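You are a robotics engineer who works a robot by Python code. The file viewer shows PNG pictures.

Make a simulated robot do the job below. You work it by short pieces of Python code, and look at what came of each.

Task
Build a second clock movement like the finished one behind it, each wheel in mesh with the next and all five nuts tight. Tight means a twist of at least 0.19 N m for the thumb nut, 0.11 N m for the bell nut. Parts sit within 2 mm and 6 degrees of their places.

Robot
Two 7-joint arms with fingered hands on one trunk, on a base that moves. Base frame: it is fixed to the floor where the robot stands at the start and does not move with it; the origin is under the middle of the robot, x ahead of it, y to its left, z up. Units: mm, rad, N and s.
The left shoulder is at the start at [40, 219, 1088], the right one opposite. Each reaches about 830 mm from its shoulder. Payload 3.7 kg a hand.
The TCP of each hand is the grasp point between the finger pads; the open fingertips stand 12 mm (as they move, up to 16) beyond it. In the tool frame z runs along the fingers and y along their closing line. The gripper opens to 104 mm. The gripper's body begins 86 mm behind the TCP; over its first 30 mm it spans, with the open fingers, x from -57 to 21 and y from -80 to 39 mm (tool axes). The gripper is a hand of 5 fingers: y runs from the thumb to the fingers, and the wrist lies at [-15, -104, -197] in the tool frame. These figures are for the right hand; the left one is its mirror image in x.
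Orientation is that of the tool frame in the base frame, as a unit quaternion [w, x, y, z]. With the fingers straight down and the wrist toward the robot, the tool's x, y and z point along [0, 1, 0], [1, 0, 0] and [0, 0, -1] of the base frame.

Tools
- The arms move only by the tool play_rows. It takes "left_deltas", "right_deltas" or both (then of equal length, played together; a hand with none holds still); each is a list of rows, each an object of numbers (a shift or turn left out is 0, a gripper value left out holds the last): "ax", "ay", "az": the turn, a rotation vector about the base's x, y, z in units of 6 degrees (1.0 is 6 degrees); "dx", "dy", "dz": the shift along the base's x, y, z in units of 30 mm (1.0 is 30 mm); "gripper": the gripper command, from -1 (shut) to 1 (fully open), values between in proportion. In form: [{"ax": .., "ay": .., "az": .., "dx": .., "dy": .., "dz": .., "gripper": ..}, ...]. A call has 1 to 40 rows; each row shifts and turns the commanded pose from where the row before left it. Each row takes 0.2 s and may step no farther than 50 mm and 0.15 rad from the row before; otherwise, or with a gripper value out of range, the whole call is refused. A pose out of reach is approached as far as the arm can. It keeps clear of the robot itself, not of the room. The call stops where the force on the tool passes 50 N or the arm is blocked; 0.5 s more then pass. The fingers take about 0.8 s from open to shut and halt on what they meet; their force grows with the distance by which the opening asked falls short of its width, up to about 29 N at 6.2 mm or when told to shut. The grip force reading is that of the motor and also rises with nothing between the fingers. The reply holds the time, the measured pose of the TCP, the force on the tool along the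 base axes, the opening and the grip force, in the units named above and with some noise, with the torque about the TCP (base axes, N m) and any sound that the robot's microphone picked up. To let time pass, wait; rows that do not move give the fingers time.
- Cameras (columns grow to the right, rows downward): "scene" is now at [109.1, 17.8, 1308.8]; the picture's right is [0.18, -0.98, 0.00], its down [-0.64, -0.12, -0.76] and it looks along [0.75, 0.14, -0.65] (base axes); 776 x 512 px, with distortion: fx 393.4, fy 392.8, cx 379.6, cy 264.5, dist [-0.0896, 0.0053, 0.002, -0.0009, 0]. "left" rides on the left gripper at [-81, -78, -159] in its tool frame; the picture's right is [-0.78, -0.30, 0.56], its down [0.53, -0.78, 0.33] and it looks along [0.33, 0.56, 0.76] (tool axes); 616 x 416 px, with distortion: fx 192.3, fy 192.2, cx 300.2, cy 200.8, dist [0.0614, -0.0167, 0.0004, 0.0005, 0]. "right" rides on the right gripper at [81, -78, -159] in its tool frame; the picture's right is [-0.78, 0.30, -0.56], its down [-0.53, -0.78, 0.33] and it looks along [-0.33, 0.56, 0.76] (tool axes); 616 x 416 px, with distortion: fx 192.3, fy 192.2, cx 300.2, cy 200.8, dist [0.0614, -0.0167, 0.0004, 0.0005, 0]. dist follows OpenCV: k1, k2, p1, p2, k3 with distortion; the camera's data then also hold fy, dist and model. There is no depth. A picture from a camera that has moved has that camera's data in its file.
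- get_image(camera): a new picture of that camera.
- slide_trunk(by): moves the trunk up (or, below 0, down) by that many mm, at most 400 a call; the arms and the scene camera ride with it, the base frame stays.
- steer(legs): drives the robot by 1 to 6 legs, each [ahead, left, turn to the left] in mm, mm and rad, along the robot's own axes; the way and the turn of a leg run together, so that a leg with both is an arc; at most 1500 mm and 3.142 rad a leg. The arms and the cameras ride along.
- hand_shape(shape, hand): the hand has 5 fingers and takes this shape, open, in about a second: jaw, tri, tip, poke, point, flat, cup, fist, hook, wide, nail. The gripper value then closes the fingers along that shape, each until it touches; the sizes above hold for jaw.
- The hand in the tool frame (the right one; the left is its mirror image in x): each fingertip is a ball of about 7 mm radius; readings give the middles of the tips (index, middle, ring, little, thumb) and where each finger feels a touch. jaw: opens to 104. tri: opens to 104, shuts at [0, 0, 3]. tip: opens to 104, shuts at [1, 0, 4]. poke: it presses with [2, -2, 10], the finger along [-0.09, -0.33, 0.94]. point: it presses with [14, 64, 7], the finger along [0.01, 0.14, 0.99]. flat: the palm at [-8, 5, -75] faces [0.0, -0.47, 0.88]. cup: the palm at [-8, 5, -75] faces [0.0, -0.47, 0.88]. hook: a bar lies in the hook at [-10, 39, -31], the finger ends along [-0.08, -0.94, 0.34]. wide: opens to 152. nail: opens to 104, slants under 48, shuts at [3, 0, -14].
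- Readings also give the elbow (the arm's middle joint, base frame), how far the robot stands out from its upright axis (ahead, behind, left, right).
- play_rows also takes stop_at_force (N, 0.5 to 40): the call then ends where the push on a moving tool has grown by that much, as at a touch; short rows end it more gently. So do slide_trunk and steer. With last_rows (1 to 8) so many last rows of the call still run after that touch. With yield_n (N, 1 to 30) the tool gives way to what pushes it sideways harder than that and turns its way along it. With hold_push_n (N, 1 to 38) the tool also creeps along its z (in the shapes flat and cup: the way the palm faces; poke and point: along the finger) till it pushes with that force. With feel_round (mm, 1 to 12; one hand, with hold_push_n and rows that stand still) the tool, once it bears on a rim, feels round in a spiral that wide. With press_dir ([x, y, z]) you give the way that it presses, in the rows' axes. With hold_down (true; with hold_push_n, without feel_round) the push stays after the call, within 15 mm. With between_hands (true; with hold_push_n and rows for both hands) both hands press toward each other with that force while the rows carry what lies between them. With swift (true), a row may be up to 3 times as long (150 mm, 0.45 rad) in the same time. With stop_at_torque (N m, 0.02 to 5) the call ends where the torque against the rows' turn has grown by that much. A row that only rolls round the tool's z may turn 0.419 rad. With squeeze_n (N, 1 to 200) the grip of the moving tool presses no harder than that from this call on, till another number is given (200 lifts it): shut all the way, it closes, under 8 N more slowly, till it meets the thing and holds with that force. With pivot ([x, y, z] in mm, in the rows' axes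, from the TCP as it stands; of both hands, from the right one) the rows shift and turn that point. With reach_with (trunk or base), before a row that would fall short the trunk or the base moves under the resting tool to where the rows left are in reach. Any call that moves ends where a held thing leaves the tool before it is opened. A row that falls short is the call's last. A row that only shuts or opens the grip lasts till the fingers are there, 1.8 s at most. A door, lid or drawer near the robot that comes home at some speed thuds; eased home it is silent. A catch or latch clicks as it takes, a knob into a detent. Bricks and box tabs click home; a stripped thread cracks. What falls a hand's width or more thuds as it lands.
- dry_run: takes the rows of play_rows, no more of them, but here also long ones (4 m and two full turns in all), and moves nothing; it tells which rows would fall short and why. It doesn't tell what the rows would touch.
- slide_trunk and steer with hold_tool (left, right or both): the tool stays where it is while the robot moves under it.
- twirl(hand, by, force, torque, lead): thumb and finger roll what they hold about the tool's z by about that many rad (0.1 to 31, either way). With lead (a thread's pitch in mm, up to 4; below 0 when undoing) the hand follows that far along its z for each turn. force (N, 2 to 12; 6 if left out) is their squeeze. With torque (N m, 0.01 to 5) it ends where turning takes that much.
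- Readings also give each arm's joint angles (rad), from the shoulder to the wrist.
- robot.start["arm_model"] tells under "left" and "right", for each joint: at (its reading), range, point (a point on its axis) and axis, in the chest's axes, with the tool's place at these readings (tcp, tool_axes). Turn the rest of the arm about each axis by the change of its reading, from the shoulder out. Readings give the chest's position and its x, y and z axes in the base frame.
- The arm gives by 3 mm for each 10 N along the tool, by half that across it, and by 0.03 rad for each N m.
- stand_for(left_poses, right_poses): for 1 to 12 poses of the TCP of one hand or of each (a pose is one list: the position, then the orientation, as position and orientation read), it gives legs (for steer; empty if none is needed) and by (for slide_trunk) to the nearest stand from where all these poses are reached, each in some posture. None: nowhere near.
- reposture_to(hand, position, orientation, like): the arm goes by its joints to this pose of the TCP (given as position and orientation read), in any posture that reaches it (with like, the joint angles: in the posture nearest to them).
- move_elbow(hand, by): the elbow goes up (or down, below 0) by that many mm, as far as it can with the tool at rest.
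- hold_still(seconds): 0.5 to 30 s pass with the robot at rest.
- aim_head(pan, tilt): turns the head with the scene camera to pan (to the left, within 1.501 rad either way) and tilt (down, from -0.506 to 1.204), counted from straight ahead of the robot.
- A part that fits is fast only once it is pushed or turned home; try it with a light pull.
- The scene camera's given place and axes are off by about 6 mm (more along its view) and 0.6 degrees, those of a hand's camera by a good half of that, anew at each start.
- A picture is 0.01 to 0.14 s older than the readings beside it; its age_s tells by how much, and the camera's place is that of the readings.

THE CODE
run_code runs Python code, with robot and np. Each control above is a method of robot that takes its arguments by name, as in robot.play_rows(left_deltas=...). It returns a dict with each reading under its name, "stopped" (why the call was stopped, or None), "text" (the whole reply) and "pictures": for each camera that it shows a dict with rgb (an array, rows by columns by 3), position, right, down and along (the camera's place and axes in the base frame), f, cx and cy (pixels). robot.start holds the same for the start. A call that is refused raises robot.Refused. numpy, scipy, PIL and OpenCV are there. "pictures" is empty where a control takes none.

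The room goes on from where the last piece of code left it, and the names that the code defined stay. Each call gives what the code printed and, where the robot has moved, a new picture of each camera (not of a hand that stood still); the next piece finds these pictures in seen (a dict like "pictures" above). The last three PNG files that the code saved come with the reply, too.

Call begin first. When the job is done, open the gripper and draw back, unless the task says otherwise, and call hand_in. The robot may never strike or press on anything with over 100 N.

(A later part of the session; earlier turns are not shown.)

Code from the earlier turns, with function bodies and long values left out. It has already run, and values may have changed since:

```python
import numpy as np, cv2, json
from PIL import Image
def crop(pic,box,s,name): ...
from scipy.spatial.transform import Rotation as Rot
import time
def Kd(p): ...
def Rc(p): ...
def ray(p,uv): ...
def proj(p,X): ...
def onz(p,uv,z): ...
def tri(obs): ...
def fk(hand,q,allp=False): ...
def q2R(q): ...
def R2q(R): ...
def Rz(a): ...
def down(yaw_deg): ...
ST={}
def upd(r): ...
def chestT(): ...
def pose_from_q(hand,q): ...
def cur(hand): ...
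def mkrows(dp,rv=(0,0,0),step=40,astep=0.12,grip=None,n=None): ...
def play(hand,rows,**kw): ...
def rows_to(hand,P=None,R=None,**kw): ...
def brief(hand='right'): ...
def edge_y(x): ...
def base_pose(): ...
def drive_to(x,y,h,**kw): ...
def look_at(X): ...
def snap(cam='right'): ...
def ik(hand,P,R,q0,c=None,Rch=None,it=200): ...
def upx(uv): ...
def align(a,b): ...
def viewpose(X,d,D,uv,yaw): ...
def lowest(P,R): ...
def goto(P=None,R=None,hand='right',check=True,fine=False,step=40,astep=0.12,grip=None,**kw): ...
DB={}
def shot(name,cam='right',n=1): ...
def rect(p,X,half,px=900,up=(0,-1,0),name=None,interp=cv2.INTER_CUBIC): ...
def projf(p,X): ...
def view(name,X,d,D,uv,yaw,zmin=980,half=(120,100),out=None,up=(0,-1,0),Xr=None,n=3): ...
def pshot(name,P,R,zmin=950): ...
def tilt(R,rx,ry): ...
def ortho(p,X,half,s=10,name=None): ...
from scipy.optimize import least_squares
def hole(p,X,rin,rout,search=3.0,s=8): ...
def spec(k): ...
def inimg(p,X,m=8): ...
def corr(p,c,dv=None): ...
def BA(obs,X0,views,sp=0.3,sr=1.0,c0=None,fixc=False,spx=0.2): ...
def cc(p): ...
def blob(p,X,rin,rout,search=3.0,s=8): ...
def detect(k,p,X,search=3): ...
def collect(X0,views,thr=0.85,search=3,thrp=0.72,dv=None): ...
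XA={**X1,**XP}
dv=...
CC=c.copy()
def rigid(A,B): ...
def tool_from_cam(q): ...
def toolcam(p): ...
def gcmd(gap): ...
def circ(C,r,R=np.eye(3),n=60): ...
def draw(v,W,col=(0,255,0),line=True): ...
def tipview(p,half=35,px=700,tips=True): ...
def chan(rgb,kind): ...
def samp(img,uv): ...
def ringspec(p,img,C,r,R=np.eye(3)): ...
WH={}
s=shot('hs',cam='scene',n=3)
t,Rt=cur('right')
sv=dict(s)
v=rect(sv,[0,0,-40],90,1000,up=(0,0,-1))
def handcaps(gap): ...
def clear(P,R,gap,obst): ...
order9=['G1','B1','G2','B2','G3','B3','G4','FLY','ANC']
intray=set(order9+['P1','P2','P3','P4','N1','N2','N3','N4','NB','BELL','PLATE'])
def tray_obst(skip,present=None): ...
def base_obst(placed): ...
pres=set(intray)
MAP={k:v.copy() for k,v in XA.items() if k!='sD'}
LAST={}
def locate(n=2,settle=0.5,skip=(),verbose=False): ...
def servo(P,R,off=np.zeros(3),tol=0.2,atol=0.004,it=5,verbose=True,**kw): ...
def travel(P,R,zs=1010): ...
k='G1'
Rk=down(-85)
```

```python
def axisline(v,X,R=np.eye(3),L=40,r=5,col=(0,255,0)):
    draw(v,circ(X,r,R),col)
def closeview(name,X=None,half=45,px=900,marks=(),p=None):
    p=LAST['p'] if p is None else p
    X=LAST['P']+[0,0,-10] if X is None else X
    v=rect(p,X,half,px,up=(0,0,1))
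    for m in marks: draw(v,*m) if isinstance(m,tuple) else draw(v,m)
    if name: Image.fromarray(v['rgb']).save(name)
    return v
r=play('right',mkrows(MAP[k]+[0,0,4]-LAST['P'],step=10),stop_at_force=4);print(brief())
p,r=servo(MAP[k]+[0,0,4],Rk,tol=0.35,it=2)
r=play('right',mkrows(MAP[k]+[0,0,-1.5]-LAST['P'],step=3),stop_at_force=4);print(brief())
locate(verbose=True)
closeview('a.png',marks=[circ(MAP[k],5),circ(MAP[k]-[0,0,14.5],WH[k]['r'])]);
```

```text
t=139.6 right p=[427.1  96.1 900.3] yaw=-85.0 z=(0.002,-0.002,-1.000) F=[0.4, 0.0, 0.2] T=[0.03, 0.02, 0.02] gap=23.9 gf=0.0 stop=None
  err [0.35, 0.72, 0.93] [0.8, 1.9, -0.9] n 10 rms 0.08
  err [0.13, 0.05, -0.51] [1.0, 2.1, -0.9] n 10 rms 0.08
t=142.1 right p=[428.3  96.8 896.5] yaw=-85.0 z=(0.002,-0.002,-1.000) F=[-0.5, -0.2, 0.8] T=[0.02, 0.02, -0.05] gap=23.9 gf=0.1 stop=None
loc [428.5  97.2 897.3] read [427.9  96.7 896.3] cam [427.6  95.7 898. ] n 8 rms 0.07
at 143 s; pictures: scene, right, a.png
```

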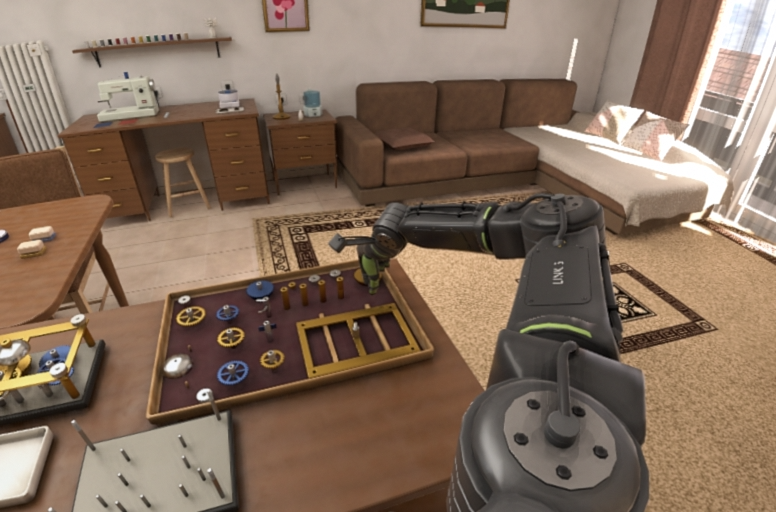

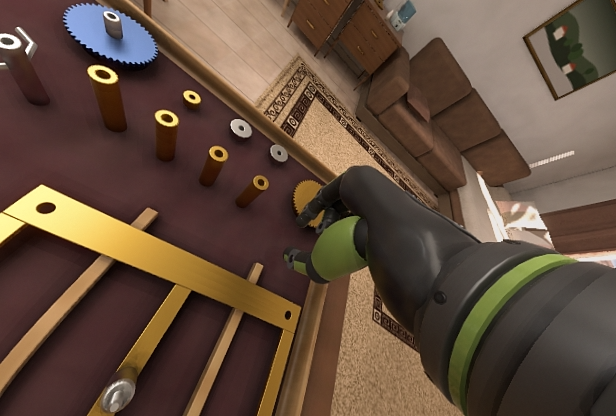

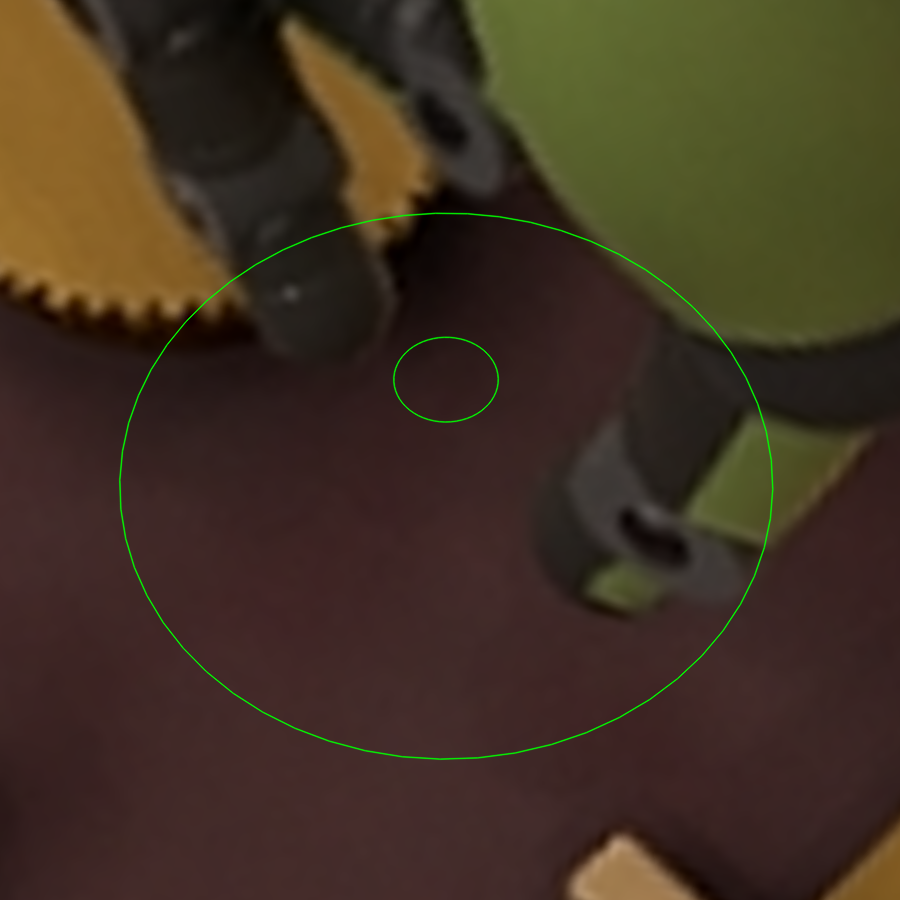

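```python
sc_now=seen['scene']
r=play('right',mkrows([0,0,70],step=15));print(brief())
goto([380,100,990],down(-100))
locate(verbose=True);p=shot('g1a',n=3)
print('now (scene)',onz(sc_now,(371,275),884))
v=rect(LAST['p'],[440,70,884],90,900,up=(0,-1,0));draw(v,circ(MAP['G1']-[0,0,14.5],33));Image.fromarray(v['rgb']).save('a.png')
ims=[]
for n in ('c4','c5','b6'):
    v=rect(cc(DB[n]),[440,70,884],90,500,up=(0,-1,0));draw(v,circ(MAP['G1']-[0,0,14.5],33));ims.append(v['rgb'])
Image.fromarray(np.hstack(ims)).save('b.png')
```

```text
t=144.0 right p=[428.4  99.3 967.8] yaw=-85.0 z=(0.002,-0.002,-1.000) F=[0.5, 0.5, 0.2] T=[0.01, -0.01, -0.04] gap=23.9 gf=0.1 stop=None
loc [380.7  98.2 990. ] read [381.2  99.2 989.9] cam [379.1  98.5 989.3] n 7 rms 0.13
now (scene) [422.2  55.1 884. ]
at 146 s; pictures: scene, right, a.png, b.png
```

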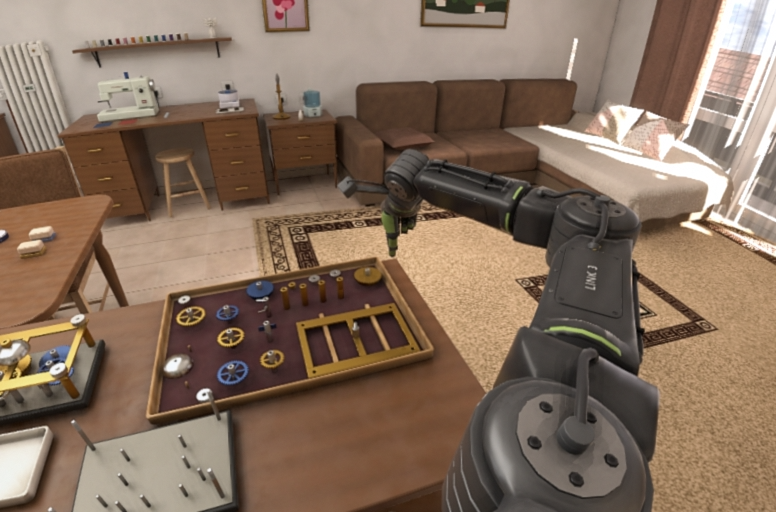

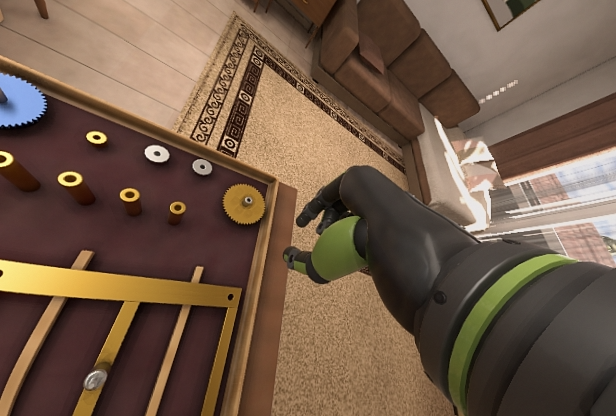

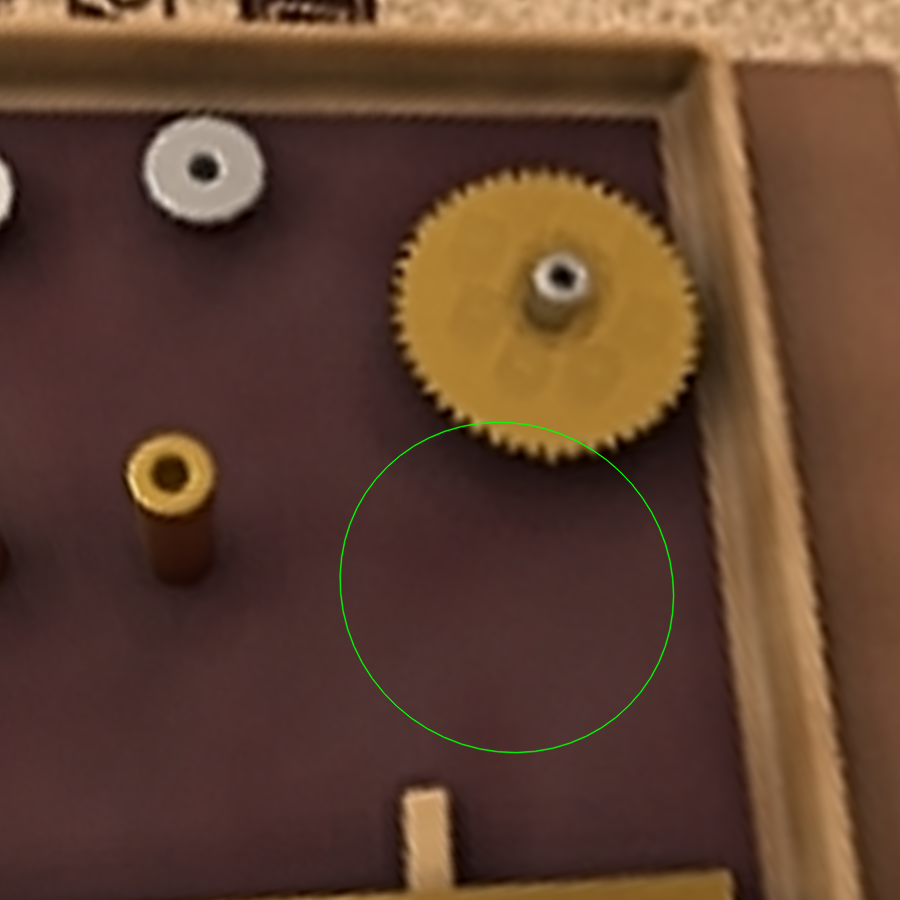

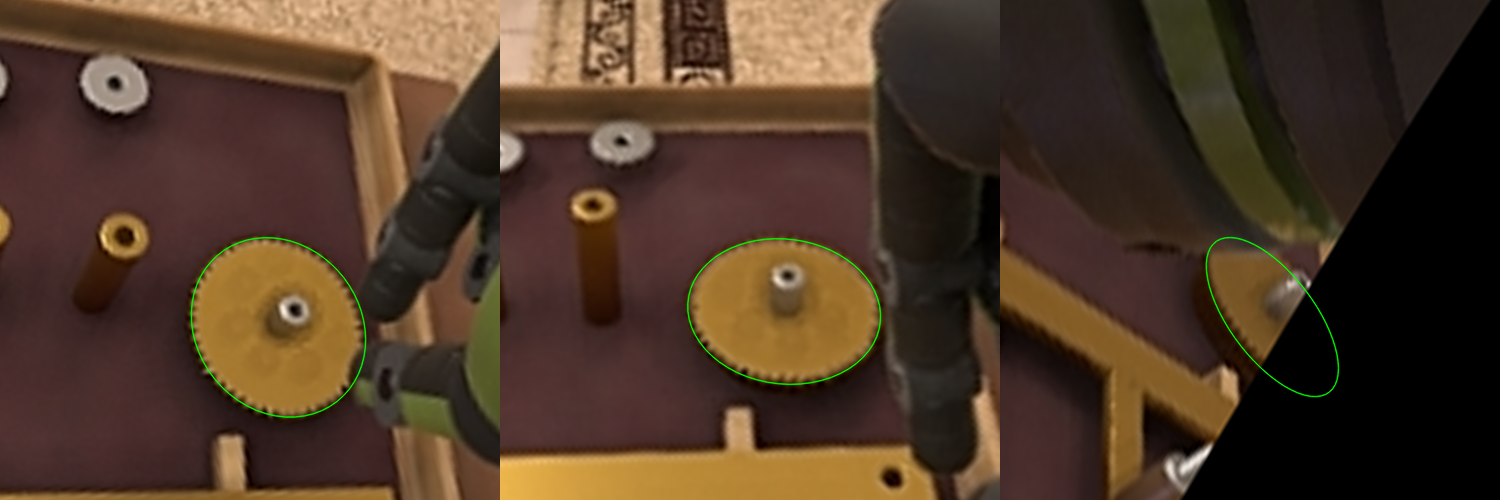

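```python
def remeasure(k,X,views,name=None,search=3.0):
    """views: list of localized cameras"""
    X=np.array(X,float)
    for it in range(3):
        ob=[]
        for p in views:
            if not inimg(p,X): continue
            uv,sc_,W=detect(k,p,X,search if it==0 else 1.5)
            if sc_>0.75: ob.append((p,uv))
        if len(ob)<2: print('too few',k,len(ob));return None
        X,e=tri(ob)
    print(k,X.round(2).tolist(),e);return X
def status(p,keys=None):
    out=[]
    for k,X in MAP.items():
        if keys and k not in keys: continue
        if not inimg(p,X) or np.linalg.norm(X-p['position'])>400: continue
        uv,sc_,W=detect(k,p,X,3);out.append(f"{k}:{sc_:.2f}/{np.linalg.norm(W-X):.1f}")
    print(' '.join(out))
vs=[LAST['p']];status(LAST['p'])
Xg=onz(LAST['p'],(248,200),898.5);print(Xg)
for P,yaw in (([400,40,960],-100),([470,90,950],-120)):
    if goto(P,down(yaw)): locate(skip=('G1',),verbose=True);vs.append(LAST['p']);status(LAST['p'])
Xg=remeasure('G1',Xg,vs)
```

```text
G1:0.00/3.6 H2:0.97/0.2 N3:0.99/0.1 N4:0.97/0.2 NB:0.97/0.1 P2:0.99/0.1 P3:0.99/0.1 P4:0.97/0.0
[419.7  38.1 898.5]
loc [401.6  40.2 959.3] read [400.7  39.6 959.4] cam [401.7  40.7 959.9] n 7 rms 0.21
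G1:0.11/1.5 H2:0.96/0.2 N3:0.98/0.2 N4:0.98/0.4 NB:0.97/0.1 P2:0.99/0.1 P3:0.98/0.1 P4:0.92/0.0
loc [470.6  90.3 950.5] read [470.2  90.  949.1] cam [470.8  91.3 950.2] n 11 rms 0.23
ANC:0.95/0.1 B1:0.96/0.1 G1:0.37/4.0 H1:0.98/0.1 H2:0.96/0.6 N3:0.96/0.2 N4:0.98/0.6 NB:0.98/0.1 P1:0.98/0.0 P2:0.92/0.0 P3:0.94/0.2 P4:0.87/0.4
G1 [419.25, 36.98, 898.2] [0.2, 0.1, 0.2]
at 150 s; pictures: scene, right
```

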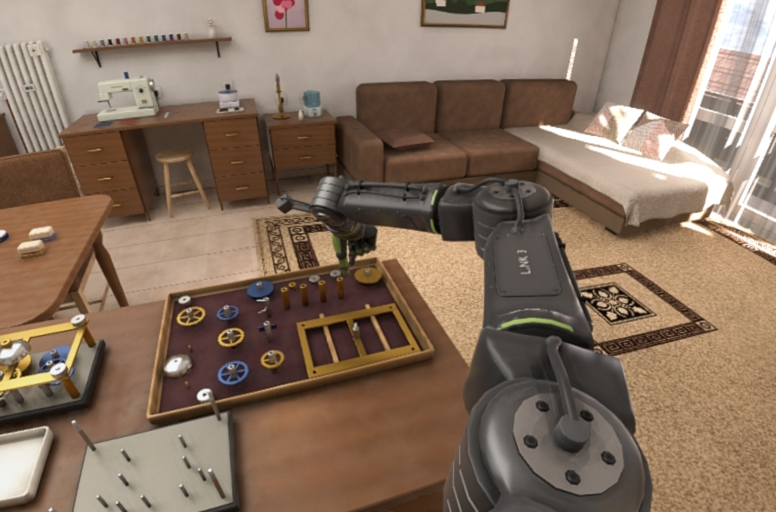

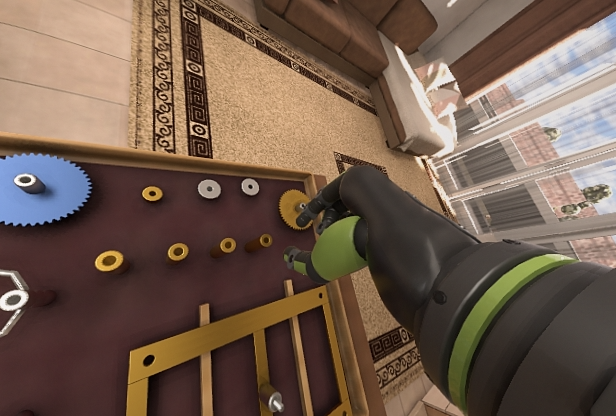

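```python
MAP['G1']=Xg.copy()
k='G1';Rk=down(-90)
goto(MAP[k]+[0,0,55],Rk);goto(MAP[k]+[0,0,16],Rk,step=15)
servo(MAP[k]+[0,0,16],Rk,tol=0.6,it=2,skip=(k,));status(LAST['p'],[k])
r=play('right',mkrows(MAP[k]+[0,0,-1]-LAST['P'],step=6),stop_at_force=4);print(brief())
servo(MAP[k]+[0,0,-1.3],Rk,tol=0.35,it=2,atol=0.008,skip=(k,));status(LAST['p'],[k])
closeview('a.png',marks=[circ(MAP[k],5),circ(MAP[k]-[0,0,14.5],WH[k]['r'])]);
```

```text
err [-0.15, 0.5, 0.07] [-1.3, 1.0, -4.6] n 7 rms 0.16
  err [0.79, -0.55, -0.62] [4.9, -2.2, -2.7] n 7 rms 0.16
  err [-0.47, 0.28, 0.51] [-1.0, 7.4, 0.1] n 7 rms 0.19
G1:0.84/0.6
t=157.1 right p=[419.   36.9 898.6] yaw=-90.1 z=(0.006,-0.000,-1.000) F=[-0.4, -0.9, -0.2] T=[0.0, 0.05, -0.02] gap=23.9 gf=0.1 stop=None
  err [0.44, 0.05, -0.92] [-0.3, 6.2, -0.5] n 7 rms 0.19
  err [0.65, 0.53, -0.18] [-1.1, -3.5, 3.3] n 7 rms 0.19
  err [-0.56, -0.56, 0.26] [-2.4, -2.9, 3.6] n 7 rms 0.19
G1:0.76/0.6
at 160 s; pictures: scene, right, a.png
```

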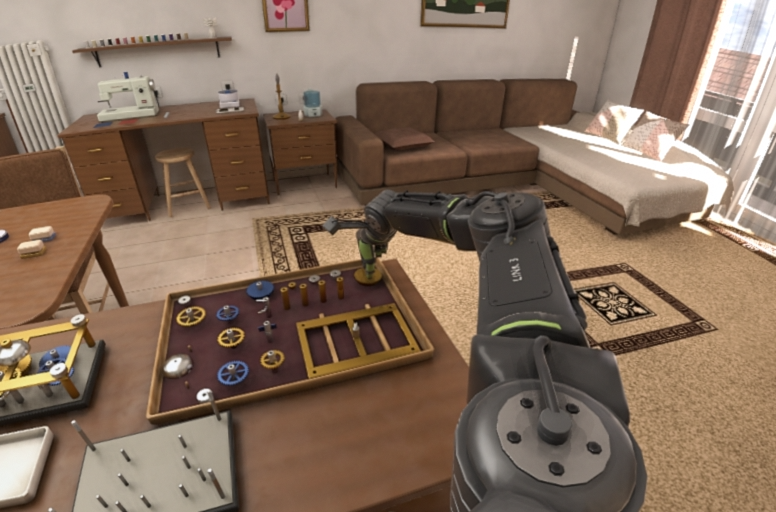

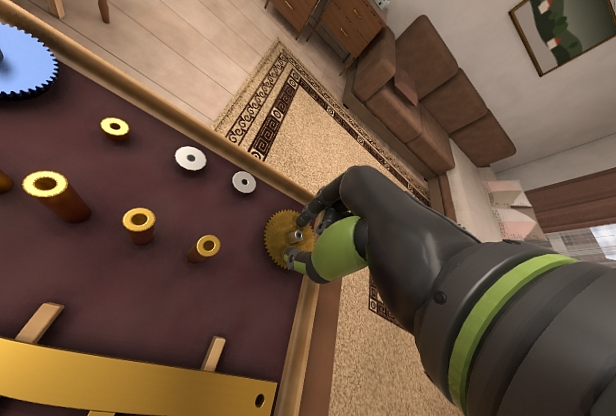

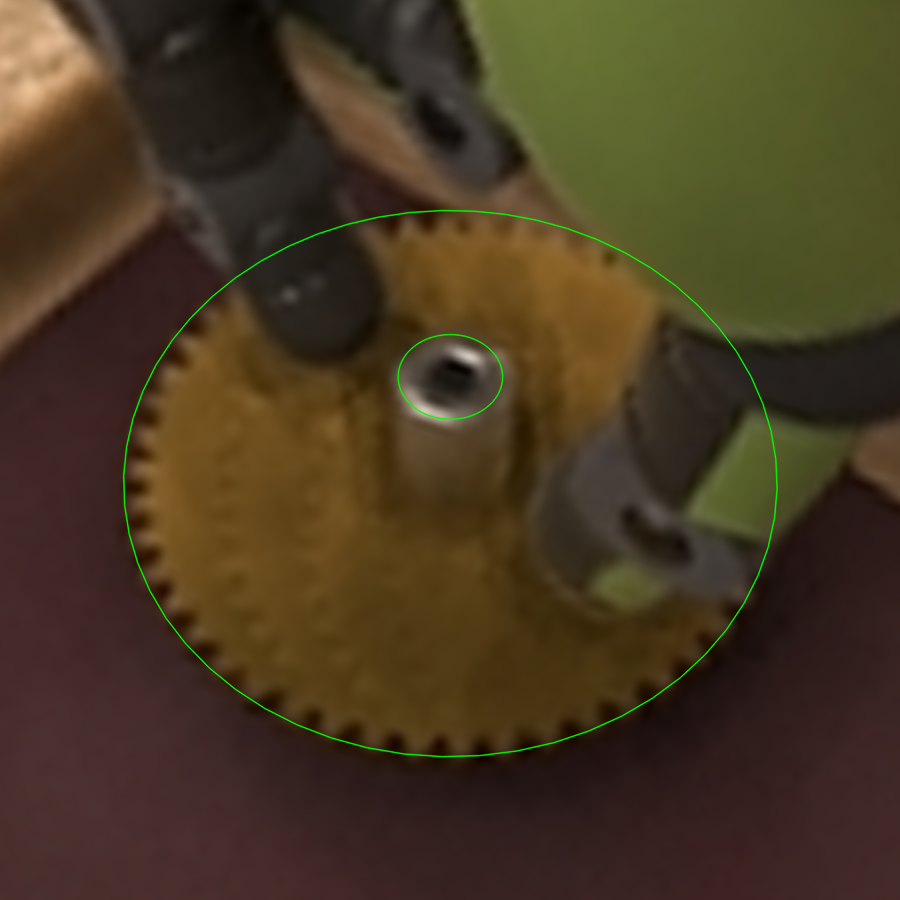

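```python
from scipy.ndimage import map_coordinates
MOD=1.28
for kk in WH: WH[kk]['r']=WH[kk]['N']*MOD/2;WH[kk]['dz']=14.0
def fitwheel(p,k,C,R=np.eye(3),ph=None,sig=(2,2,2,0.05,0.05),rr=None,ret=False,minq=0.55):
    """C: centre of the disc's top face; R: wheel axes (z up); returns C,R,phase"""
    N=WH[k]['N'];r0=WH[k]['r'] if rr is None else rr
    img=p['rgb'].astype(np.float32);ns=N//3
    th=np.linspace(0,2*np.pi,N*10,endpoint=False);rho=np.arange(-2.4,2.81,0.4)
    TH_,RH=np.meshgrid(th,rho,indexing='ij')
    loc=np.c_[((r0+RH)*np.cos(TH_)).ravel(),((r0+RH)*np.sin(TH_)).ravel(),np.zeros(TH_.size)]
    def pose(x): return np.array(C,float)+x[:3],Rot.from_rotvec(R@np.array([x[3],x[4],0])).as_matrix()@R
    def sect(x):
        c_,R_=pose(x);uv=projf(p,c_+loc@R_.T)
        I=np.stack([map_coordinates(img[...,i],[uv[:,1],uv[:,0]],order=1,mode='nearest') for i in range(3)],-1).reshape(ns,-1,3)
        m=(1/(1+np.exp((RH-1.35*np.cos(N*(TH_-x[5])))/0.45))).reshape(ns,-1)
        I=I-I.mean(1,keepdims=True);m=m-m.mean(1,keepdims=True)
        g=(I*m[...,None]).sum(1)/(m*m).sum(1)[:,None]
        res=I-g[:,None,:]*m[...,None];tot=(I*I).sum((1,2))+200
        return res/np.sqrt(tot)[:,None,None],1-(res*res).sum((1,2))/tot-200/tot,g
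    cand=[ph] if ph is not None else np.arange(8)/8*2*np.pi/N
    x=max((np.r_[np.zeros(5),c_] for c_ in cand),key=lambda x:np.clip(sect(x)[1],0,1).__pow__(2).sum())
    for it in range(3):
        q=sect(x)[1];w=np.clip((q-(0.3 if it==0 else minq))/0.25,0,1)
        if (w>0).sum()<3: return None
        f=lambda x:np.r_[(sect(x)[0]*w[:,None,None]).ravel()*9,x[:5]/np.array(sig)]
        x=least_squares(f,x,x_scale=[1,1,1,.03,.03,.03],diff_step=None,max_nfev=15).x
    q=sect(x)[1];c_,R_=pose(x)
    return dict(C=c_,R=R_,ph=x[5],q=q,n=int((q>minq).sum()),ns=ns)
def fmtw(f,R0=np.eye(3)):
    if f is None: return 'no fit'
    return f"C={f['C'].round(2).tolist()} tilt(deg)={np.degrees((R0.T@f['R'][:,2])[:2]).round(2).tolist()} ph={np.degrees(f['ph']):.2f} n={f['n']}/{f['ns']} q={np.sort(f['q'])[::-1][:max(1,f['n'])].mean():.2f}"
t0=time.time()
for kk,vv in [('G2','t1'),('G2','c2'),('G2','c7'),('B2','t1'),('B2','c1'),('G1','c4')]:
    print(kk,vv,XA[kk],fmtw(fitwheel(corr(DB[vv],CC,dv[vv]),kk,XA[kk]-[0,0,14])))
print(time.time()-t0)
print('before',fmtw(fitwheel(LAST['p'],k,MAP[k]-[0,0,14])))
r=play('right',mkrows([0,0,0],grip=-1),squeeze_n=10);upd(robot.hold_still(seconds=0.8));print(brief(),ST['right_fingertips']);print([l for l in r['text'].split('\n') if 'touch' in l or 'feel' in l])
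locate(skip=(k,),verbose=True,n=3);status(LAST['p'],[k])
print('after',fmtw(fitwheel(LAST['p'],k,MAP[k]-[0,0,14])))
closeview('a.png',marks=[circ(MAP[k],5),circ(MAP[k]-[0,0,14],WH[k]['r'])]);
```

```text
G2 t1 [807.  102.8 904.5] C=[806.99, 103.01, 890.5] tilt(deg)=[-0.46, 2.34] ph=7.44 n=14/14 q=0.84
G2 c2 [807.  102.8 904.5] C=[807.04, 102.8, 890.47] tilt(deg)=[-0.46, 0.88] ph=7.49 n=14/14 q=0.78
G2 c7 [807.  102.8 904.5] C=[807.03, 102.86, 890.43] tilt(deg)=[0.64, 1.08] ph=7.55 n=14/14 q=0.73
B2 t1 [713.9 276.3 904.7] C=[713.86, 276.31, 890.67] tilt(deg)=[1.58, -2.14] ph=7.76 n=13/13 q=0.85
B2 c1 [713.9 276.3 904.7] C=[713.92, 276.33, 890.71] tilt(deg)=[2.33, -0.19] ph=7.71 n=13/13 q=0.82
G1 c4 [428.4  96.4 898.5] C=[428.47, 96.48, 884.47] tilt(deg)=[0.99, 1.69] ph=0.59 n=15/16 q=0.71
1.6691930294036865
before C=[419.37, 36.98, 884.14] tilt(deg)=[1.66, 0.8] ph=1.08 n=8/16 q=0.73
t=161.6 right p=[419.7  36.9 896.7] yaw=-90.2 z=(0.000,-0.000,-1.000) F=[0.4, 0.5, 0.8] T=[-0.03, -0.02, 0.02] gap=5.8 gf=4.9 stop=None [[1.4, 7.7, 3.7], [-7.6, -2.7, -55.7], [-23.7, -6.6, -62.6], [-36.3, -7.1, -68.2], [-0.5, -12.7, 2.8]]
['right_touch: [[-1.4, 2.8, 3.3], -, -, -, [-1.4, -7.5, 3.2]]']
loc [420.1  37.5 896.9] read [419.7  37.  896.6] cam [418.9  36.8 896.9] n 7 rms 0.18
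G1:0.00/3.6
after no fit
at 162 s; pictures: scene, right, a.png
```

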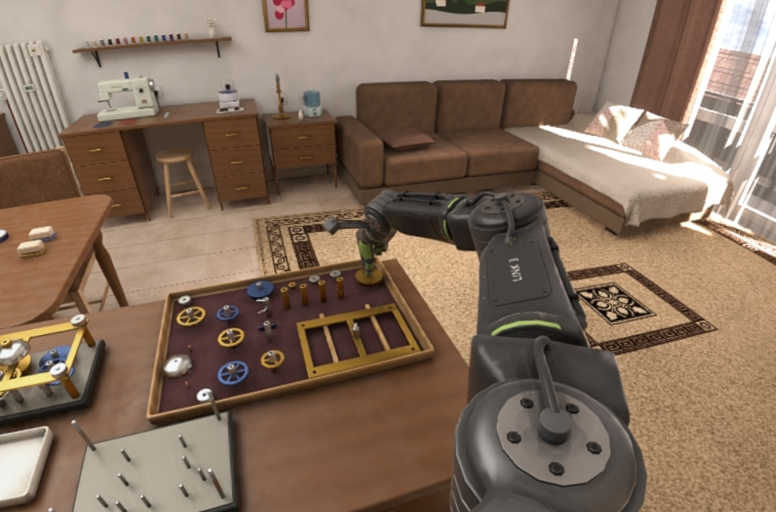

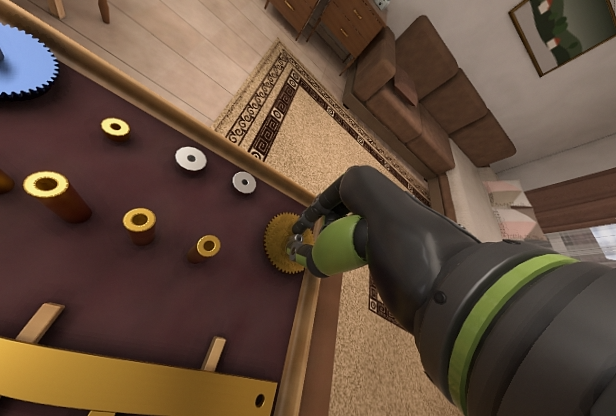

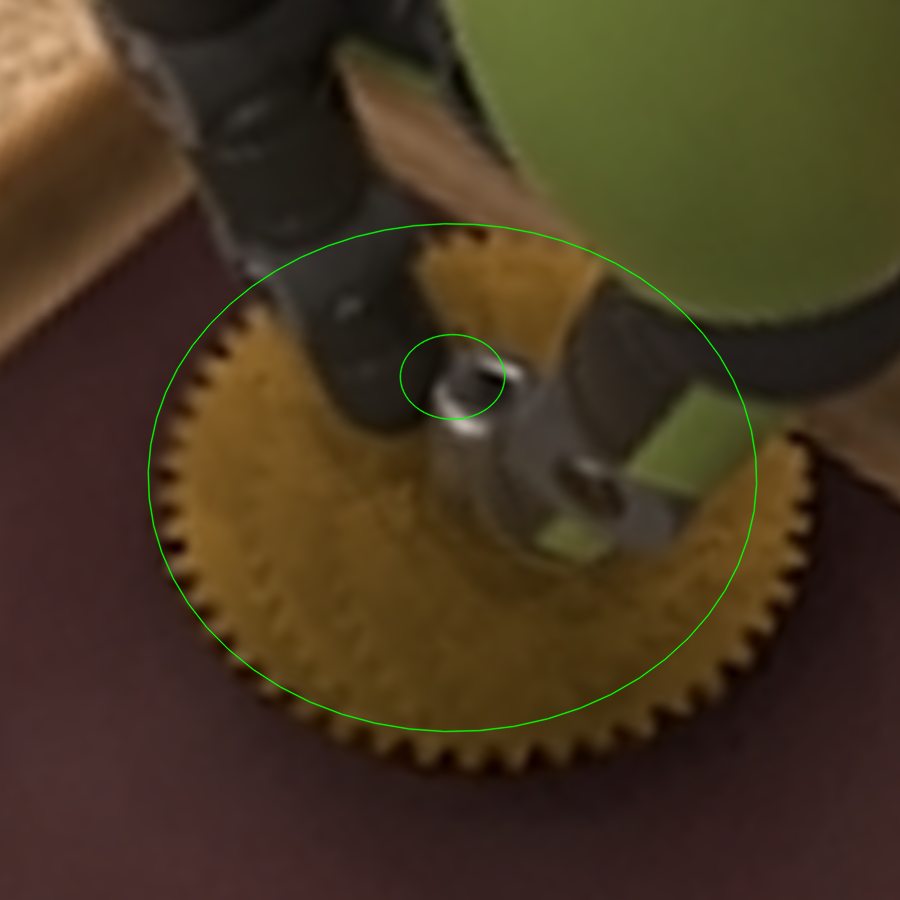

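```python
for kk,vv in [('G1','c4'),('G2','t1'),('G3','t1'),('G4','t1'),('B1','c4'),('B2','t1'),('B3','t1')]:
    out=[]
    for rr in WH[kk]['N']*2/3+np.arange(-1,1.01,0.25):
        f=fitwheel(corr(DB[vv],CC,dv[vv]),kk,XA[kk]-[0,0,14],rr=rr,sig=(1,1,0.01,0.001,0.001))
        out.append((np.mean(f['q']) if f else 0,rr,f))
    b=max(out,key=lambda o:o[0]);print(kk,round(b[1],2),round(b[1]-WH[kk]['N']*2/3,2),fmtw(b[2]))
    WH[kk]['r']=b[1]
```

```text
G1 31.75 -0.25 C=[428.54, 96.5, 884.53] tilt(deg)=[0.01, 0.0] ph=0.61 n=15/16 q=0.79
G2 27.5 -0.5 C=[806.89, 103.0, 890.48] tilt(deg)=[-0.0, 0.01] ph=7.49 n=14/14 q=0.91
G3 23.75 -0.25 C=[720.26, 191.6, 896.63] tilt(deg)=[-0.01, -0.0] ph=8.03 n=12/12 q=0.91
G4 19.5 -0.5 C=[644.1, 271.08, 902.79] tilt(deg)=[0.0, -0.0] ph=8.74 n=10/10 q=0.90
B1 29.5 -0.5 C=[667.12, 33.96, 884.22] tilt(deg)=[0.01, 0.01] ph=3.28 n=15/15 q=0.86
B2 25.5 -0.5 C=[713.85, 276.28, 890.65] tilt(deg)=[0.0, -0.0] ph=7.73 n=13/13 q=0.90
B3 21.5 -0.5 C=[730.93, 117.05, 896.37] tilt(deg)=[-0.0, -0.01] ph=8.46 n=11/11 q=0.83
at 162 s; pictures: none, as the robot has not moved
```

```python
for kk in WH: WH[kk]['r']=WH[kk]['N']*2/3-0.4
def coarse(p,k,C,R=np.eye(3),rng=4.0,st=0.7):
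    N=WH[k]['N'];r0=WH[k]['r'];img=chan(p['rgb'],k[0]);best=(-1,None)
    th=np.linspace(0,2*np.pi,N*6,endpoint=False);ring=r0*np.c_[np.cos(th),np.sin(th),0*th]@R.T;E=np.exp(-1j*N*th)
    for dx in np.arange(-rng,rng+.01,st):
        for dy in np.arange(-rng,rng+.01,st):
            c_=np.array(C)+R@np.array([dx,dy,0]);z=(samp(img,projf(p,c_+ring))*E).reshape(-1,18).mean(1)
            a=abs((z/(np.abs(z)+1.5)).sum())
            if a>best[0]: best=(a,c_)
    return best[1]
def findwheel(p,k,C,R=np.eye(3),rng=4.0,**kw):
    return fitwheel(p,k,coarse(p,k,C,R,rng),R,**kw)
def touch(r=None):
    import re
    t=(ST if r is None else r).get('right_touch');return t
f=findwheel(LAST['p'],k,MAP[k]-[0,0,14],sig=(2,2,0.3,0.05,0.05));print(fmtw(f));print(touch())
def intool(f,P=None,R=None):
    P=LAST['P'] if P is None else P;R=LAST['R'] if R is None else R
    return R.T@(f['C']-P),R.T@f['R']
HC,HR=intool(f);print('in tool',HC.round(2).tolist(),HR[:,2].round(3).tolist())
def heldfit(k,p=None,rng=2.0,sz=0.3):
    global HC,HR
    p=toolcam(LAST['p'] if p is None else p)
    f=findwheel(p,k,HC,HR,rng=rng,sig=(2,2,sz,0.08,0.08))
    if f is None: print('held: no fit');return None
    print('held C',f['C'].round(2).tolist(),'axis(deg)',np.degrees(f['R'][:2,2]).round(2).tolist(),'ph %.2f'%np.degrees(f['ph']),'n',f['n'],'touch',touch())
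    return f
r=play('right',mkrows([0,0,40],step=5));print(brief())
locate(skip=(k,),n=3);f=heldfit(k)
v=rect(toolcam(LAST['p']),[0,0,10],45,900,up=(0,0,-1));draw(v,circ(f['C'],WH[k]['r'],f['R']));draw(v,circ(f['C']+14*f['R'][:,2],5,f['R']));Image.fromarray(v['rgb']).save('a.png')
```

```text
C=[418.1, 40.7, 884.19] tilt(deg)=[0.08, -0.11] ph=3.59 n=10/16 q=0.85
[[-0.6, 2.9, 3.6], None, None, None, [-1.6, -8.0, 3.8]]
in tool [-1.94, -3.17, 12.69] [-0.001, -0.0, -1.0]
t=163.3 right p=[418.7  37.6 907. ] yaw=-90.2 z=(0.000,-0.000,-1.000) F=[0.6, -0.4, 0.1] T=[0.0, -0.03, -0.01] gap=0.3 gf=0.8 stop=stopped in row 4 (right hand): the held thing left the tool; the commanded pose is now the measured one
held: no fit
Traceback (most recent call last):
  File "code43", line 31, in <module>
    v=rect(toolcam(LAST['p']),[0,0,10],45,900,up=(0,0,-1));draw(v,circ(f['C'],WH[k]['r'],f['R']));draw(v,circ(f['C']+14*f['R'][:,2],5,f['R']));Image.fromarray(v['rgb']).save('a.png')
                                                                       ~^^^^^
TypeError: 'NoneType' object is not subscriptable
at 164 s; pictures: scene, right
```

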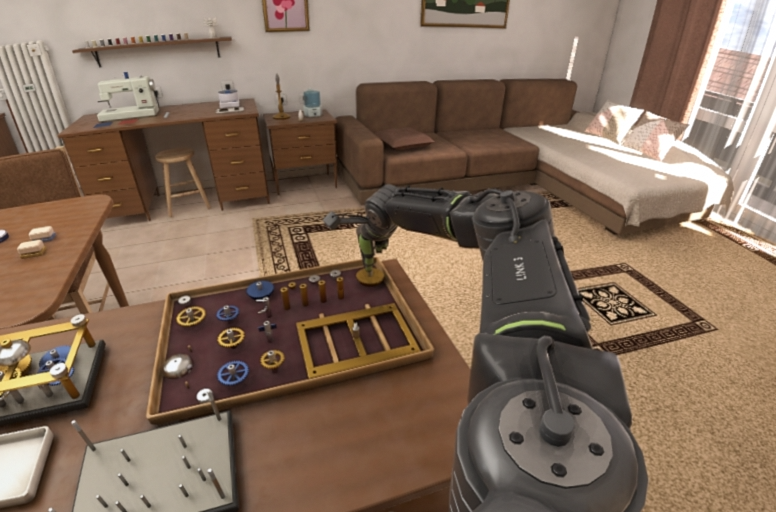

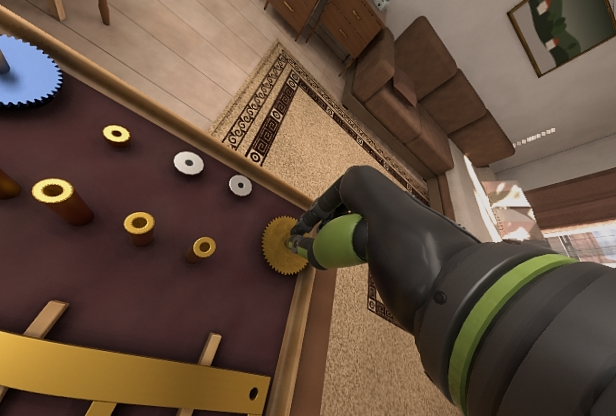

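```python
closeview('a.png',half=55,marks=[circ([418.1,40.7,884.2],WH[k]['r'])])
f=findwheel(LAST['p'],k,[418.1,40.7,884.2],rng=12,sig=(3,3,0.5,0.1,0.1));print(fmtw(f));print(LAST['P'],ST['right_fingertips'],touch())
```

```text
C=[414.53, 41.25, 884.2] tilt(deg)=[0.19, -0.43] ph=0.76 n=11/16 q=0.88
[419.   38.  907.6] [[2.1, 3.2, 3.9], [-8.8, -3.3, -50.1], [-25.6, -6.6, -58.2], [-35.1, -8.2, -63.6], [0.5, -6.2, 3.5]] [[-0.6, 2.9, 3.6], None, None, None, [-1.6, -8.0, 3.8]]
at 164 s; pictures: a.png
```

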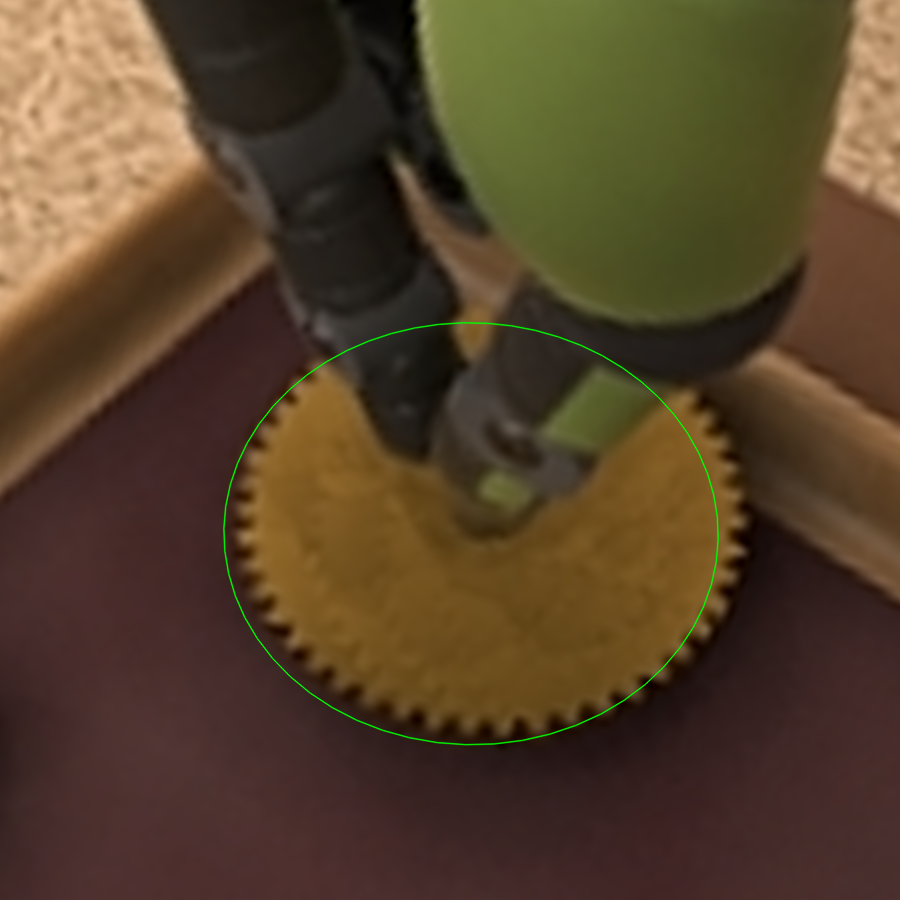

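```python
def upd(r):
    for h in('right','left'):
        if h+'_position' in r: ST.pop(h+'_touch',None)
    for k,v in r.items():
        if k!='pictures': ST[k]=v
    return r
MAP['G1']=np.array([414.53,41.25,898.2])
play('right',mkrows([0,0,60],step=15));print(brief())
for shp in('tri','nail'):
    upd(robot.hand_shape(shape=shp,hand='right'));print(shp,ST['right_finger_gap'],ST['right_fingertips'])
    for gap in (30,20,10,0):
        play('right',mkrows([0,0,0],grip=gcmd(gap)));upd(robot.hold_still(seconds=0.5));print(gap,ST['right_finger_gap'],ST['right_finger_force'],ST['right_fingertips'])
        if gap==10: 
            p=shot('tmp');print(cur('right')[1].T@(p['position']-cur('right')[0]));Image.fromarray(tipview(p,tips=False)['rgb']).save(shp+'.png')
```

```text
t=165.2 right p=[417.1  36.9 966.7] yaw=-90.2 z=(0.000,-0.000,-1.000) F=[-0.2, -0.3, 1.4] T=[0.0, -0.01, 0.02] gap=0.3 gf=10.1 stop=None
tri 95.4 [[8.2, 54.7, 3.8], [-9.5, 54.0, 3.9], [-25.4, -6.2, -56.6], [-36.0, -7.5, -64.7], [0.3, -55.9, 2.6]]
30 30.0 0.1 [[9.0, 22.2, 3.6], [-8.8, 22.1, 2.9], [-25.0, -7.8, -54.3], [-35.6, -7.4, -62.5], [-0.3, -23.2, 2.8]]
20 17.6 0.0 [[8.8, 17.7, 4.2], [-8.9, 16.5, 4.1], [-25.0, -7.8, -54.3], [-35.6, -7.4, -62.5], [-0.1, -18.1, 2.8]]
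10 11.0 0.1 [[9.1, 12.7, 4.4], [-8.3, 12.3, 3.8], [-25.0, -7.8, -54.3], [-35.6, -7.4, -62.5], [0.1, -12.0, 2.3]]
[  83.5  -79.1 -159.4]
0 0.1 10.0 [[8.3, 4.5, 3.2], [-9.5, 1.6, 3.0], [-25.4, -6.6, -60.5], [-36.5, -7.4, -67.0], [-0.4, -4.1, 1.6]]
nail 95.4 [[1.1, 56.9, 2.6], [-8.5, -4.9, -44.6], [-25.0, -7.2, -57.0], [-37.6, -8.4, -63.9], [0.1, -55.9, 3.2]]
30 30.5 0.0 [[1.9, 22.1, -13.6], [-8.6, -4.0, -47.1], [-24.5, -6.5, -55.7], [-35.5, -7.4, -62.1], [2.0, -23.2, -14.6]]
20 19.5 0.1 [[2.6, 16.3, -13.9], [-9.5, -4.4, -47.0], [-25.4, -7.1, -54.8], [-35.5, -7.4, -62.1], [1.8, -17.6, -15.9]]
10 8.5 0.1 [[3.4, 11.6, -13.3], [-8.6, -3.6, -46.5], [-24.3, -7.6, -55.7], [-37.3, -7.2, -62.4], [2.9, -13.2, -15.0]]
[  83.5  -79.1 -159.5]
0 0.1 9.6 [[3.2, 4.0, -14.3], [-7.7, -2.7, -51.5], [-25.2, -7.6, -60.3], [-36.0, -7.7, -66.2], [1.6, -5.8, -14.6]]
at 182 s; pictures: scene, right, tri.png, nail.png
```

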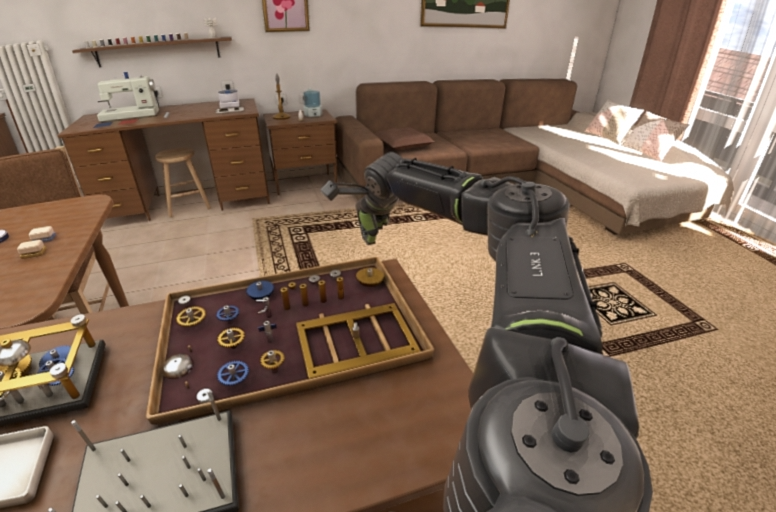

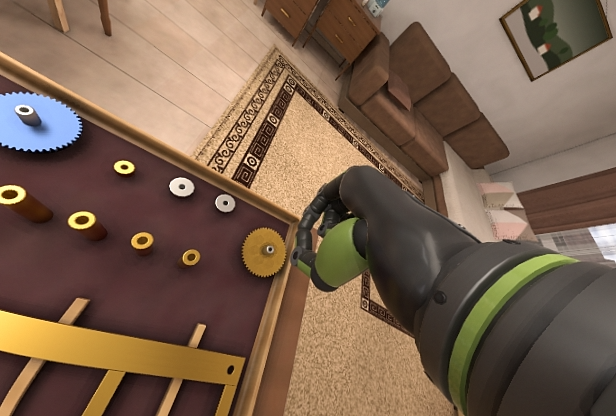

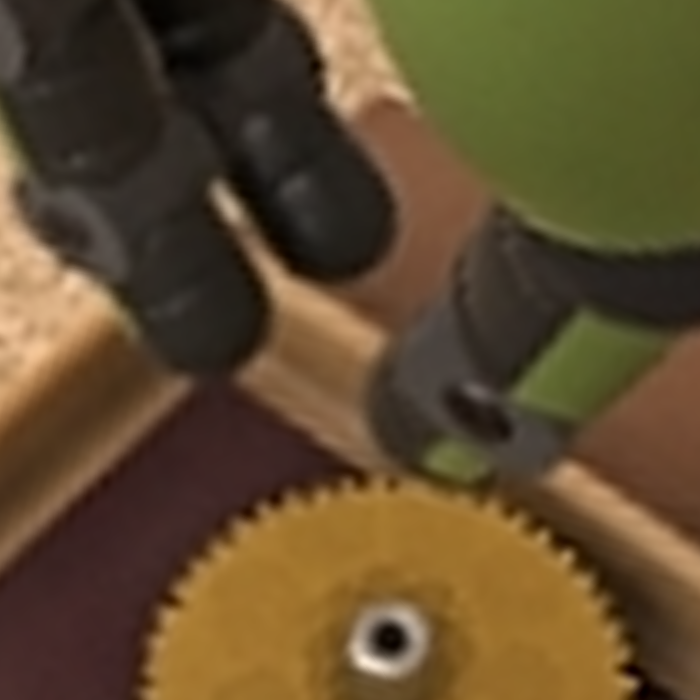

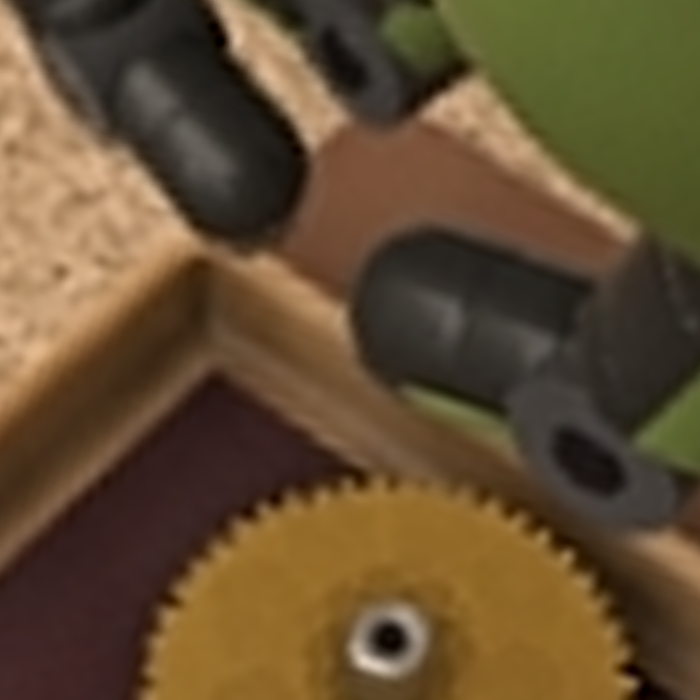

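```python
upd(robot.hand_shape(shape='tri',hand='right'))
play('right',mkrows([0,0,0],grip=gcmd(22)))
def hubpos(k,p,X):
    uv,sc_,W=detect(k,p,X,3);return W,sc_
OFF=np.array([0,1.0,0])
def approach(k,yaw,dz=-1.5,off=None,hi=55):
    off=OFF if off is None else off
    Rk=down(yaw);T=MAP[k]-Rk@off
    if not travel(T+[0,0,hi],Rk,zs=min(1010,T[2]+hi) if np.linalg.norm((cur('right')[0]-T)[:2])<60 else 1010): return False
    goto(T+[0,0,18],Rk,step=15)
    locate(skip=(k,));
    if k in WH:
        f=findwheel(LAST['p'],k,MAP[k]-[0,0,14],rng=3,sig=(2,2,0.05,0.005,0.005));print('part',fmtw(f))
        if f is None or f['n']<4: print('part not confirmed');return False
        MAP[k][:2]=f['C'][:2];T=MAP[k]-Rk@off
    rv=Rot.from_matrix(Rk@LAST['R'].T).as_rotvec()
    play('right',mkrows(T+[0,0,14]-LAST['P'],rv,step=10))
    locate(skip=(k,))
    r=play('right',mkrows(T+[0,0,dz]-LAST['P'],step=6),stop_at_force=4)
    if r['stopped']: print(brief());return False
    servo(T+[0,0,dz],Rk,tol=0.5,it=1,atol=0.012,skip=(k,))
    return True
print(approach('G1',-90))
r=play('right',mkrows([0,0,0],grip=-1),squeeze_n=10);print(brief(),ST['right_fingertips'],touch())
for i in range(3):
    locate(skip=(k,),settle=1.0);f=findwheel(LAST['p'],k,MAP[k]-[0,0,14],sig=(2,2,0.3,0.05,0.05));print(fmtw(f),intool(f)[0],ST['right_finger_force'],ST['right_finger_gap'],touch())
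closeview('a.png');
```

```text
part C=[415.0, 41.05, 884.21] tilt(deg)=[-0.5, -0.21] ph=1.37 n=11/16 q=0.81
  err [-0.44, -0.02, 0.14] [2.5, 2.5, -2.3] n 7 rms 0.17
True
t=191.2 right p=[414.   41.6 895.9] yaw=-89.8 z=(0.002,-0.004,-1.000) F=[0.1, 0.0, 0.4] T=[-0.01, -0.01, -0.02] gap=2.7 gf=7.6 stop=None [[9.3, 7.6, 4.2], [-9.5, 7.9, 3.9], [-24.0, -7.1, -59.5], [-36.2, -6.9, -66.2], [0.8, -9.4, 2.8]] [[4.1, 4.9, 4.8], [-5.9, 5.2, 4.3], None, None, [0.8, -3.7, 3.5]]
C=[415.26, 41.96, 884.14] tilt(deg)=[0.09, -1.85] ph=1.11 n=9/16 q=0.86 [-0.1  0.  12.2] 7.9 2.7 [[4.8, 3.6, 4.0], [-4.6, 5.3, 4.1], None, None, [0.1, -4.1, 2.6]]
C=[415.21, 41.96, 884.23] tilt(deg)=[-0.24, -1.89] ph=1.79 n=9/16 q=0.86 [-0.1  0.  12.2] 7.6 2.7 [[3.7, 3.9, 3.9], [-5.3, 4.9, 3.9], None, None, [-1.1, -3.9, 3.1]]
C=[415.22, 41.95, 884.2] tilt(deg)=[-0.33, -2.04] ph=1.84 n=9/16 q=0.87 [-0.1  0.  12.2] 7.3 2.7 [[3.9, 3.6, 4.5], [-5.6, 5.4, 4.2], None, None, [0.2, -4.2, 3.4]]
at 194 s; pictures: scene, right, a.png
```

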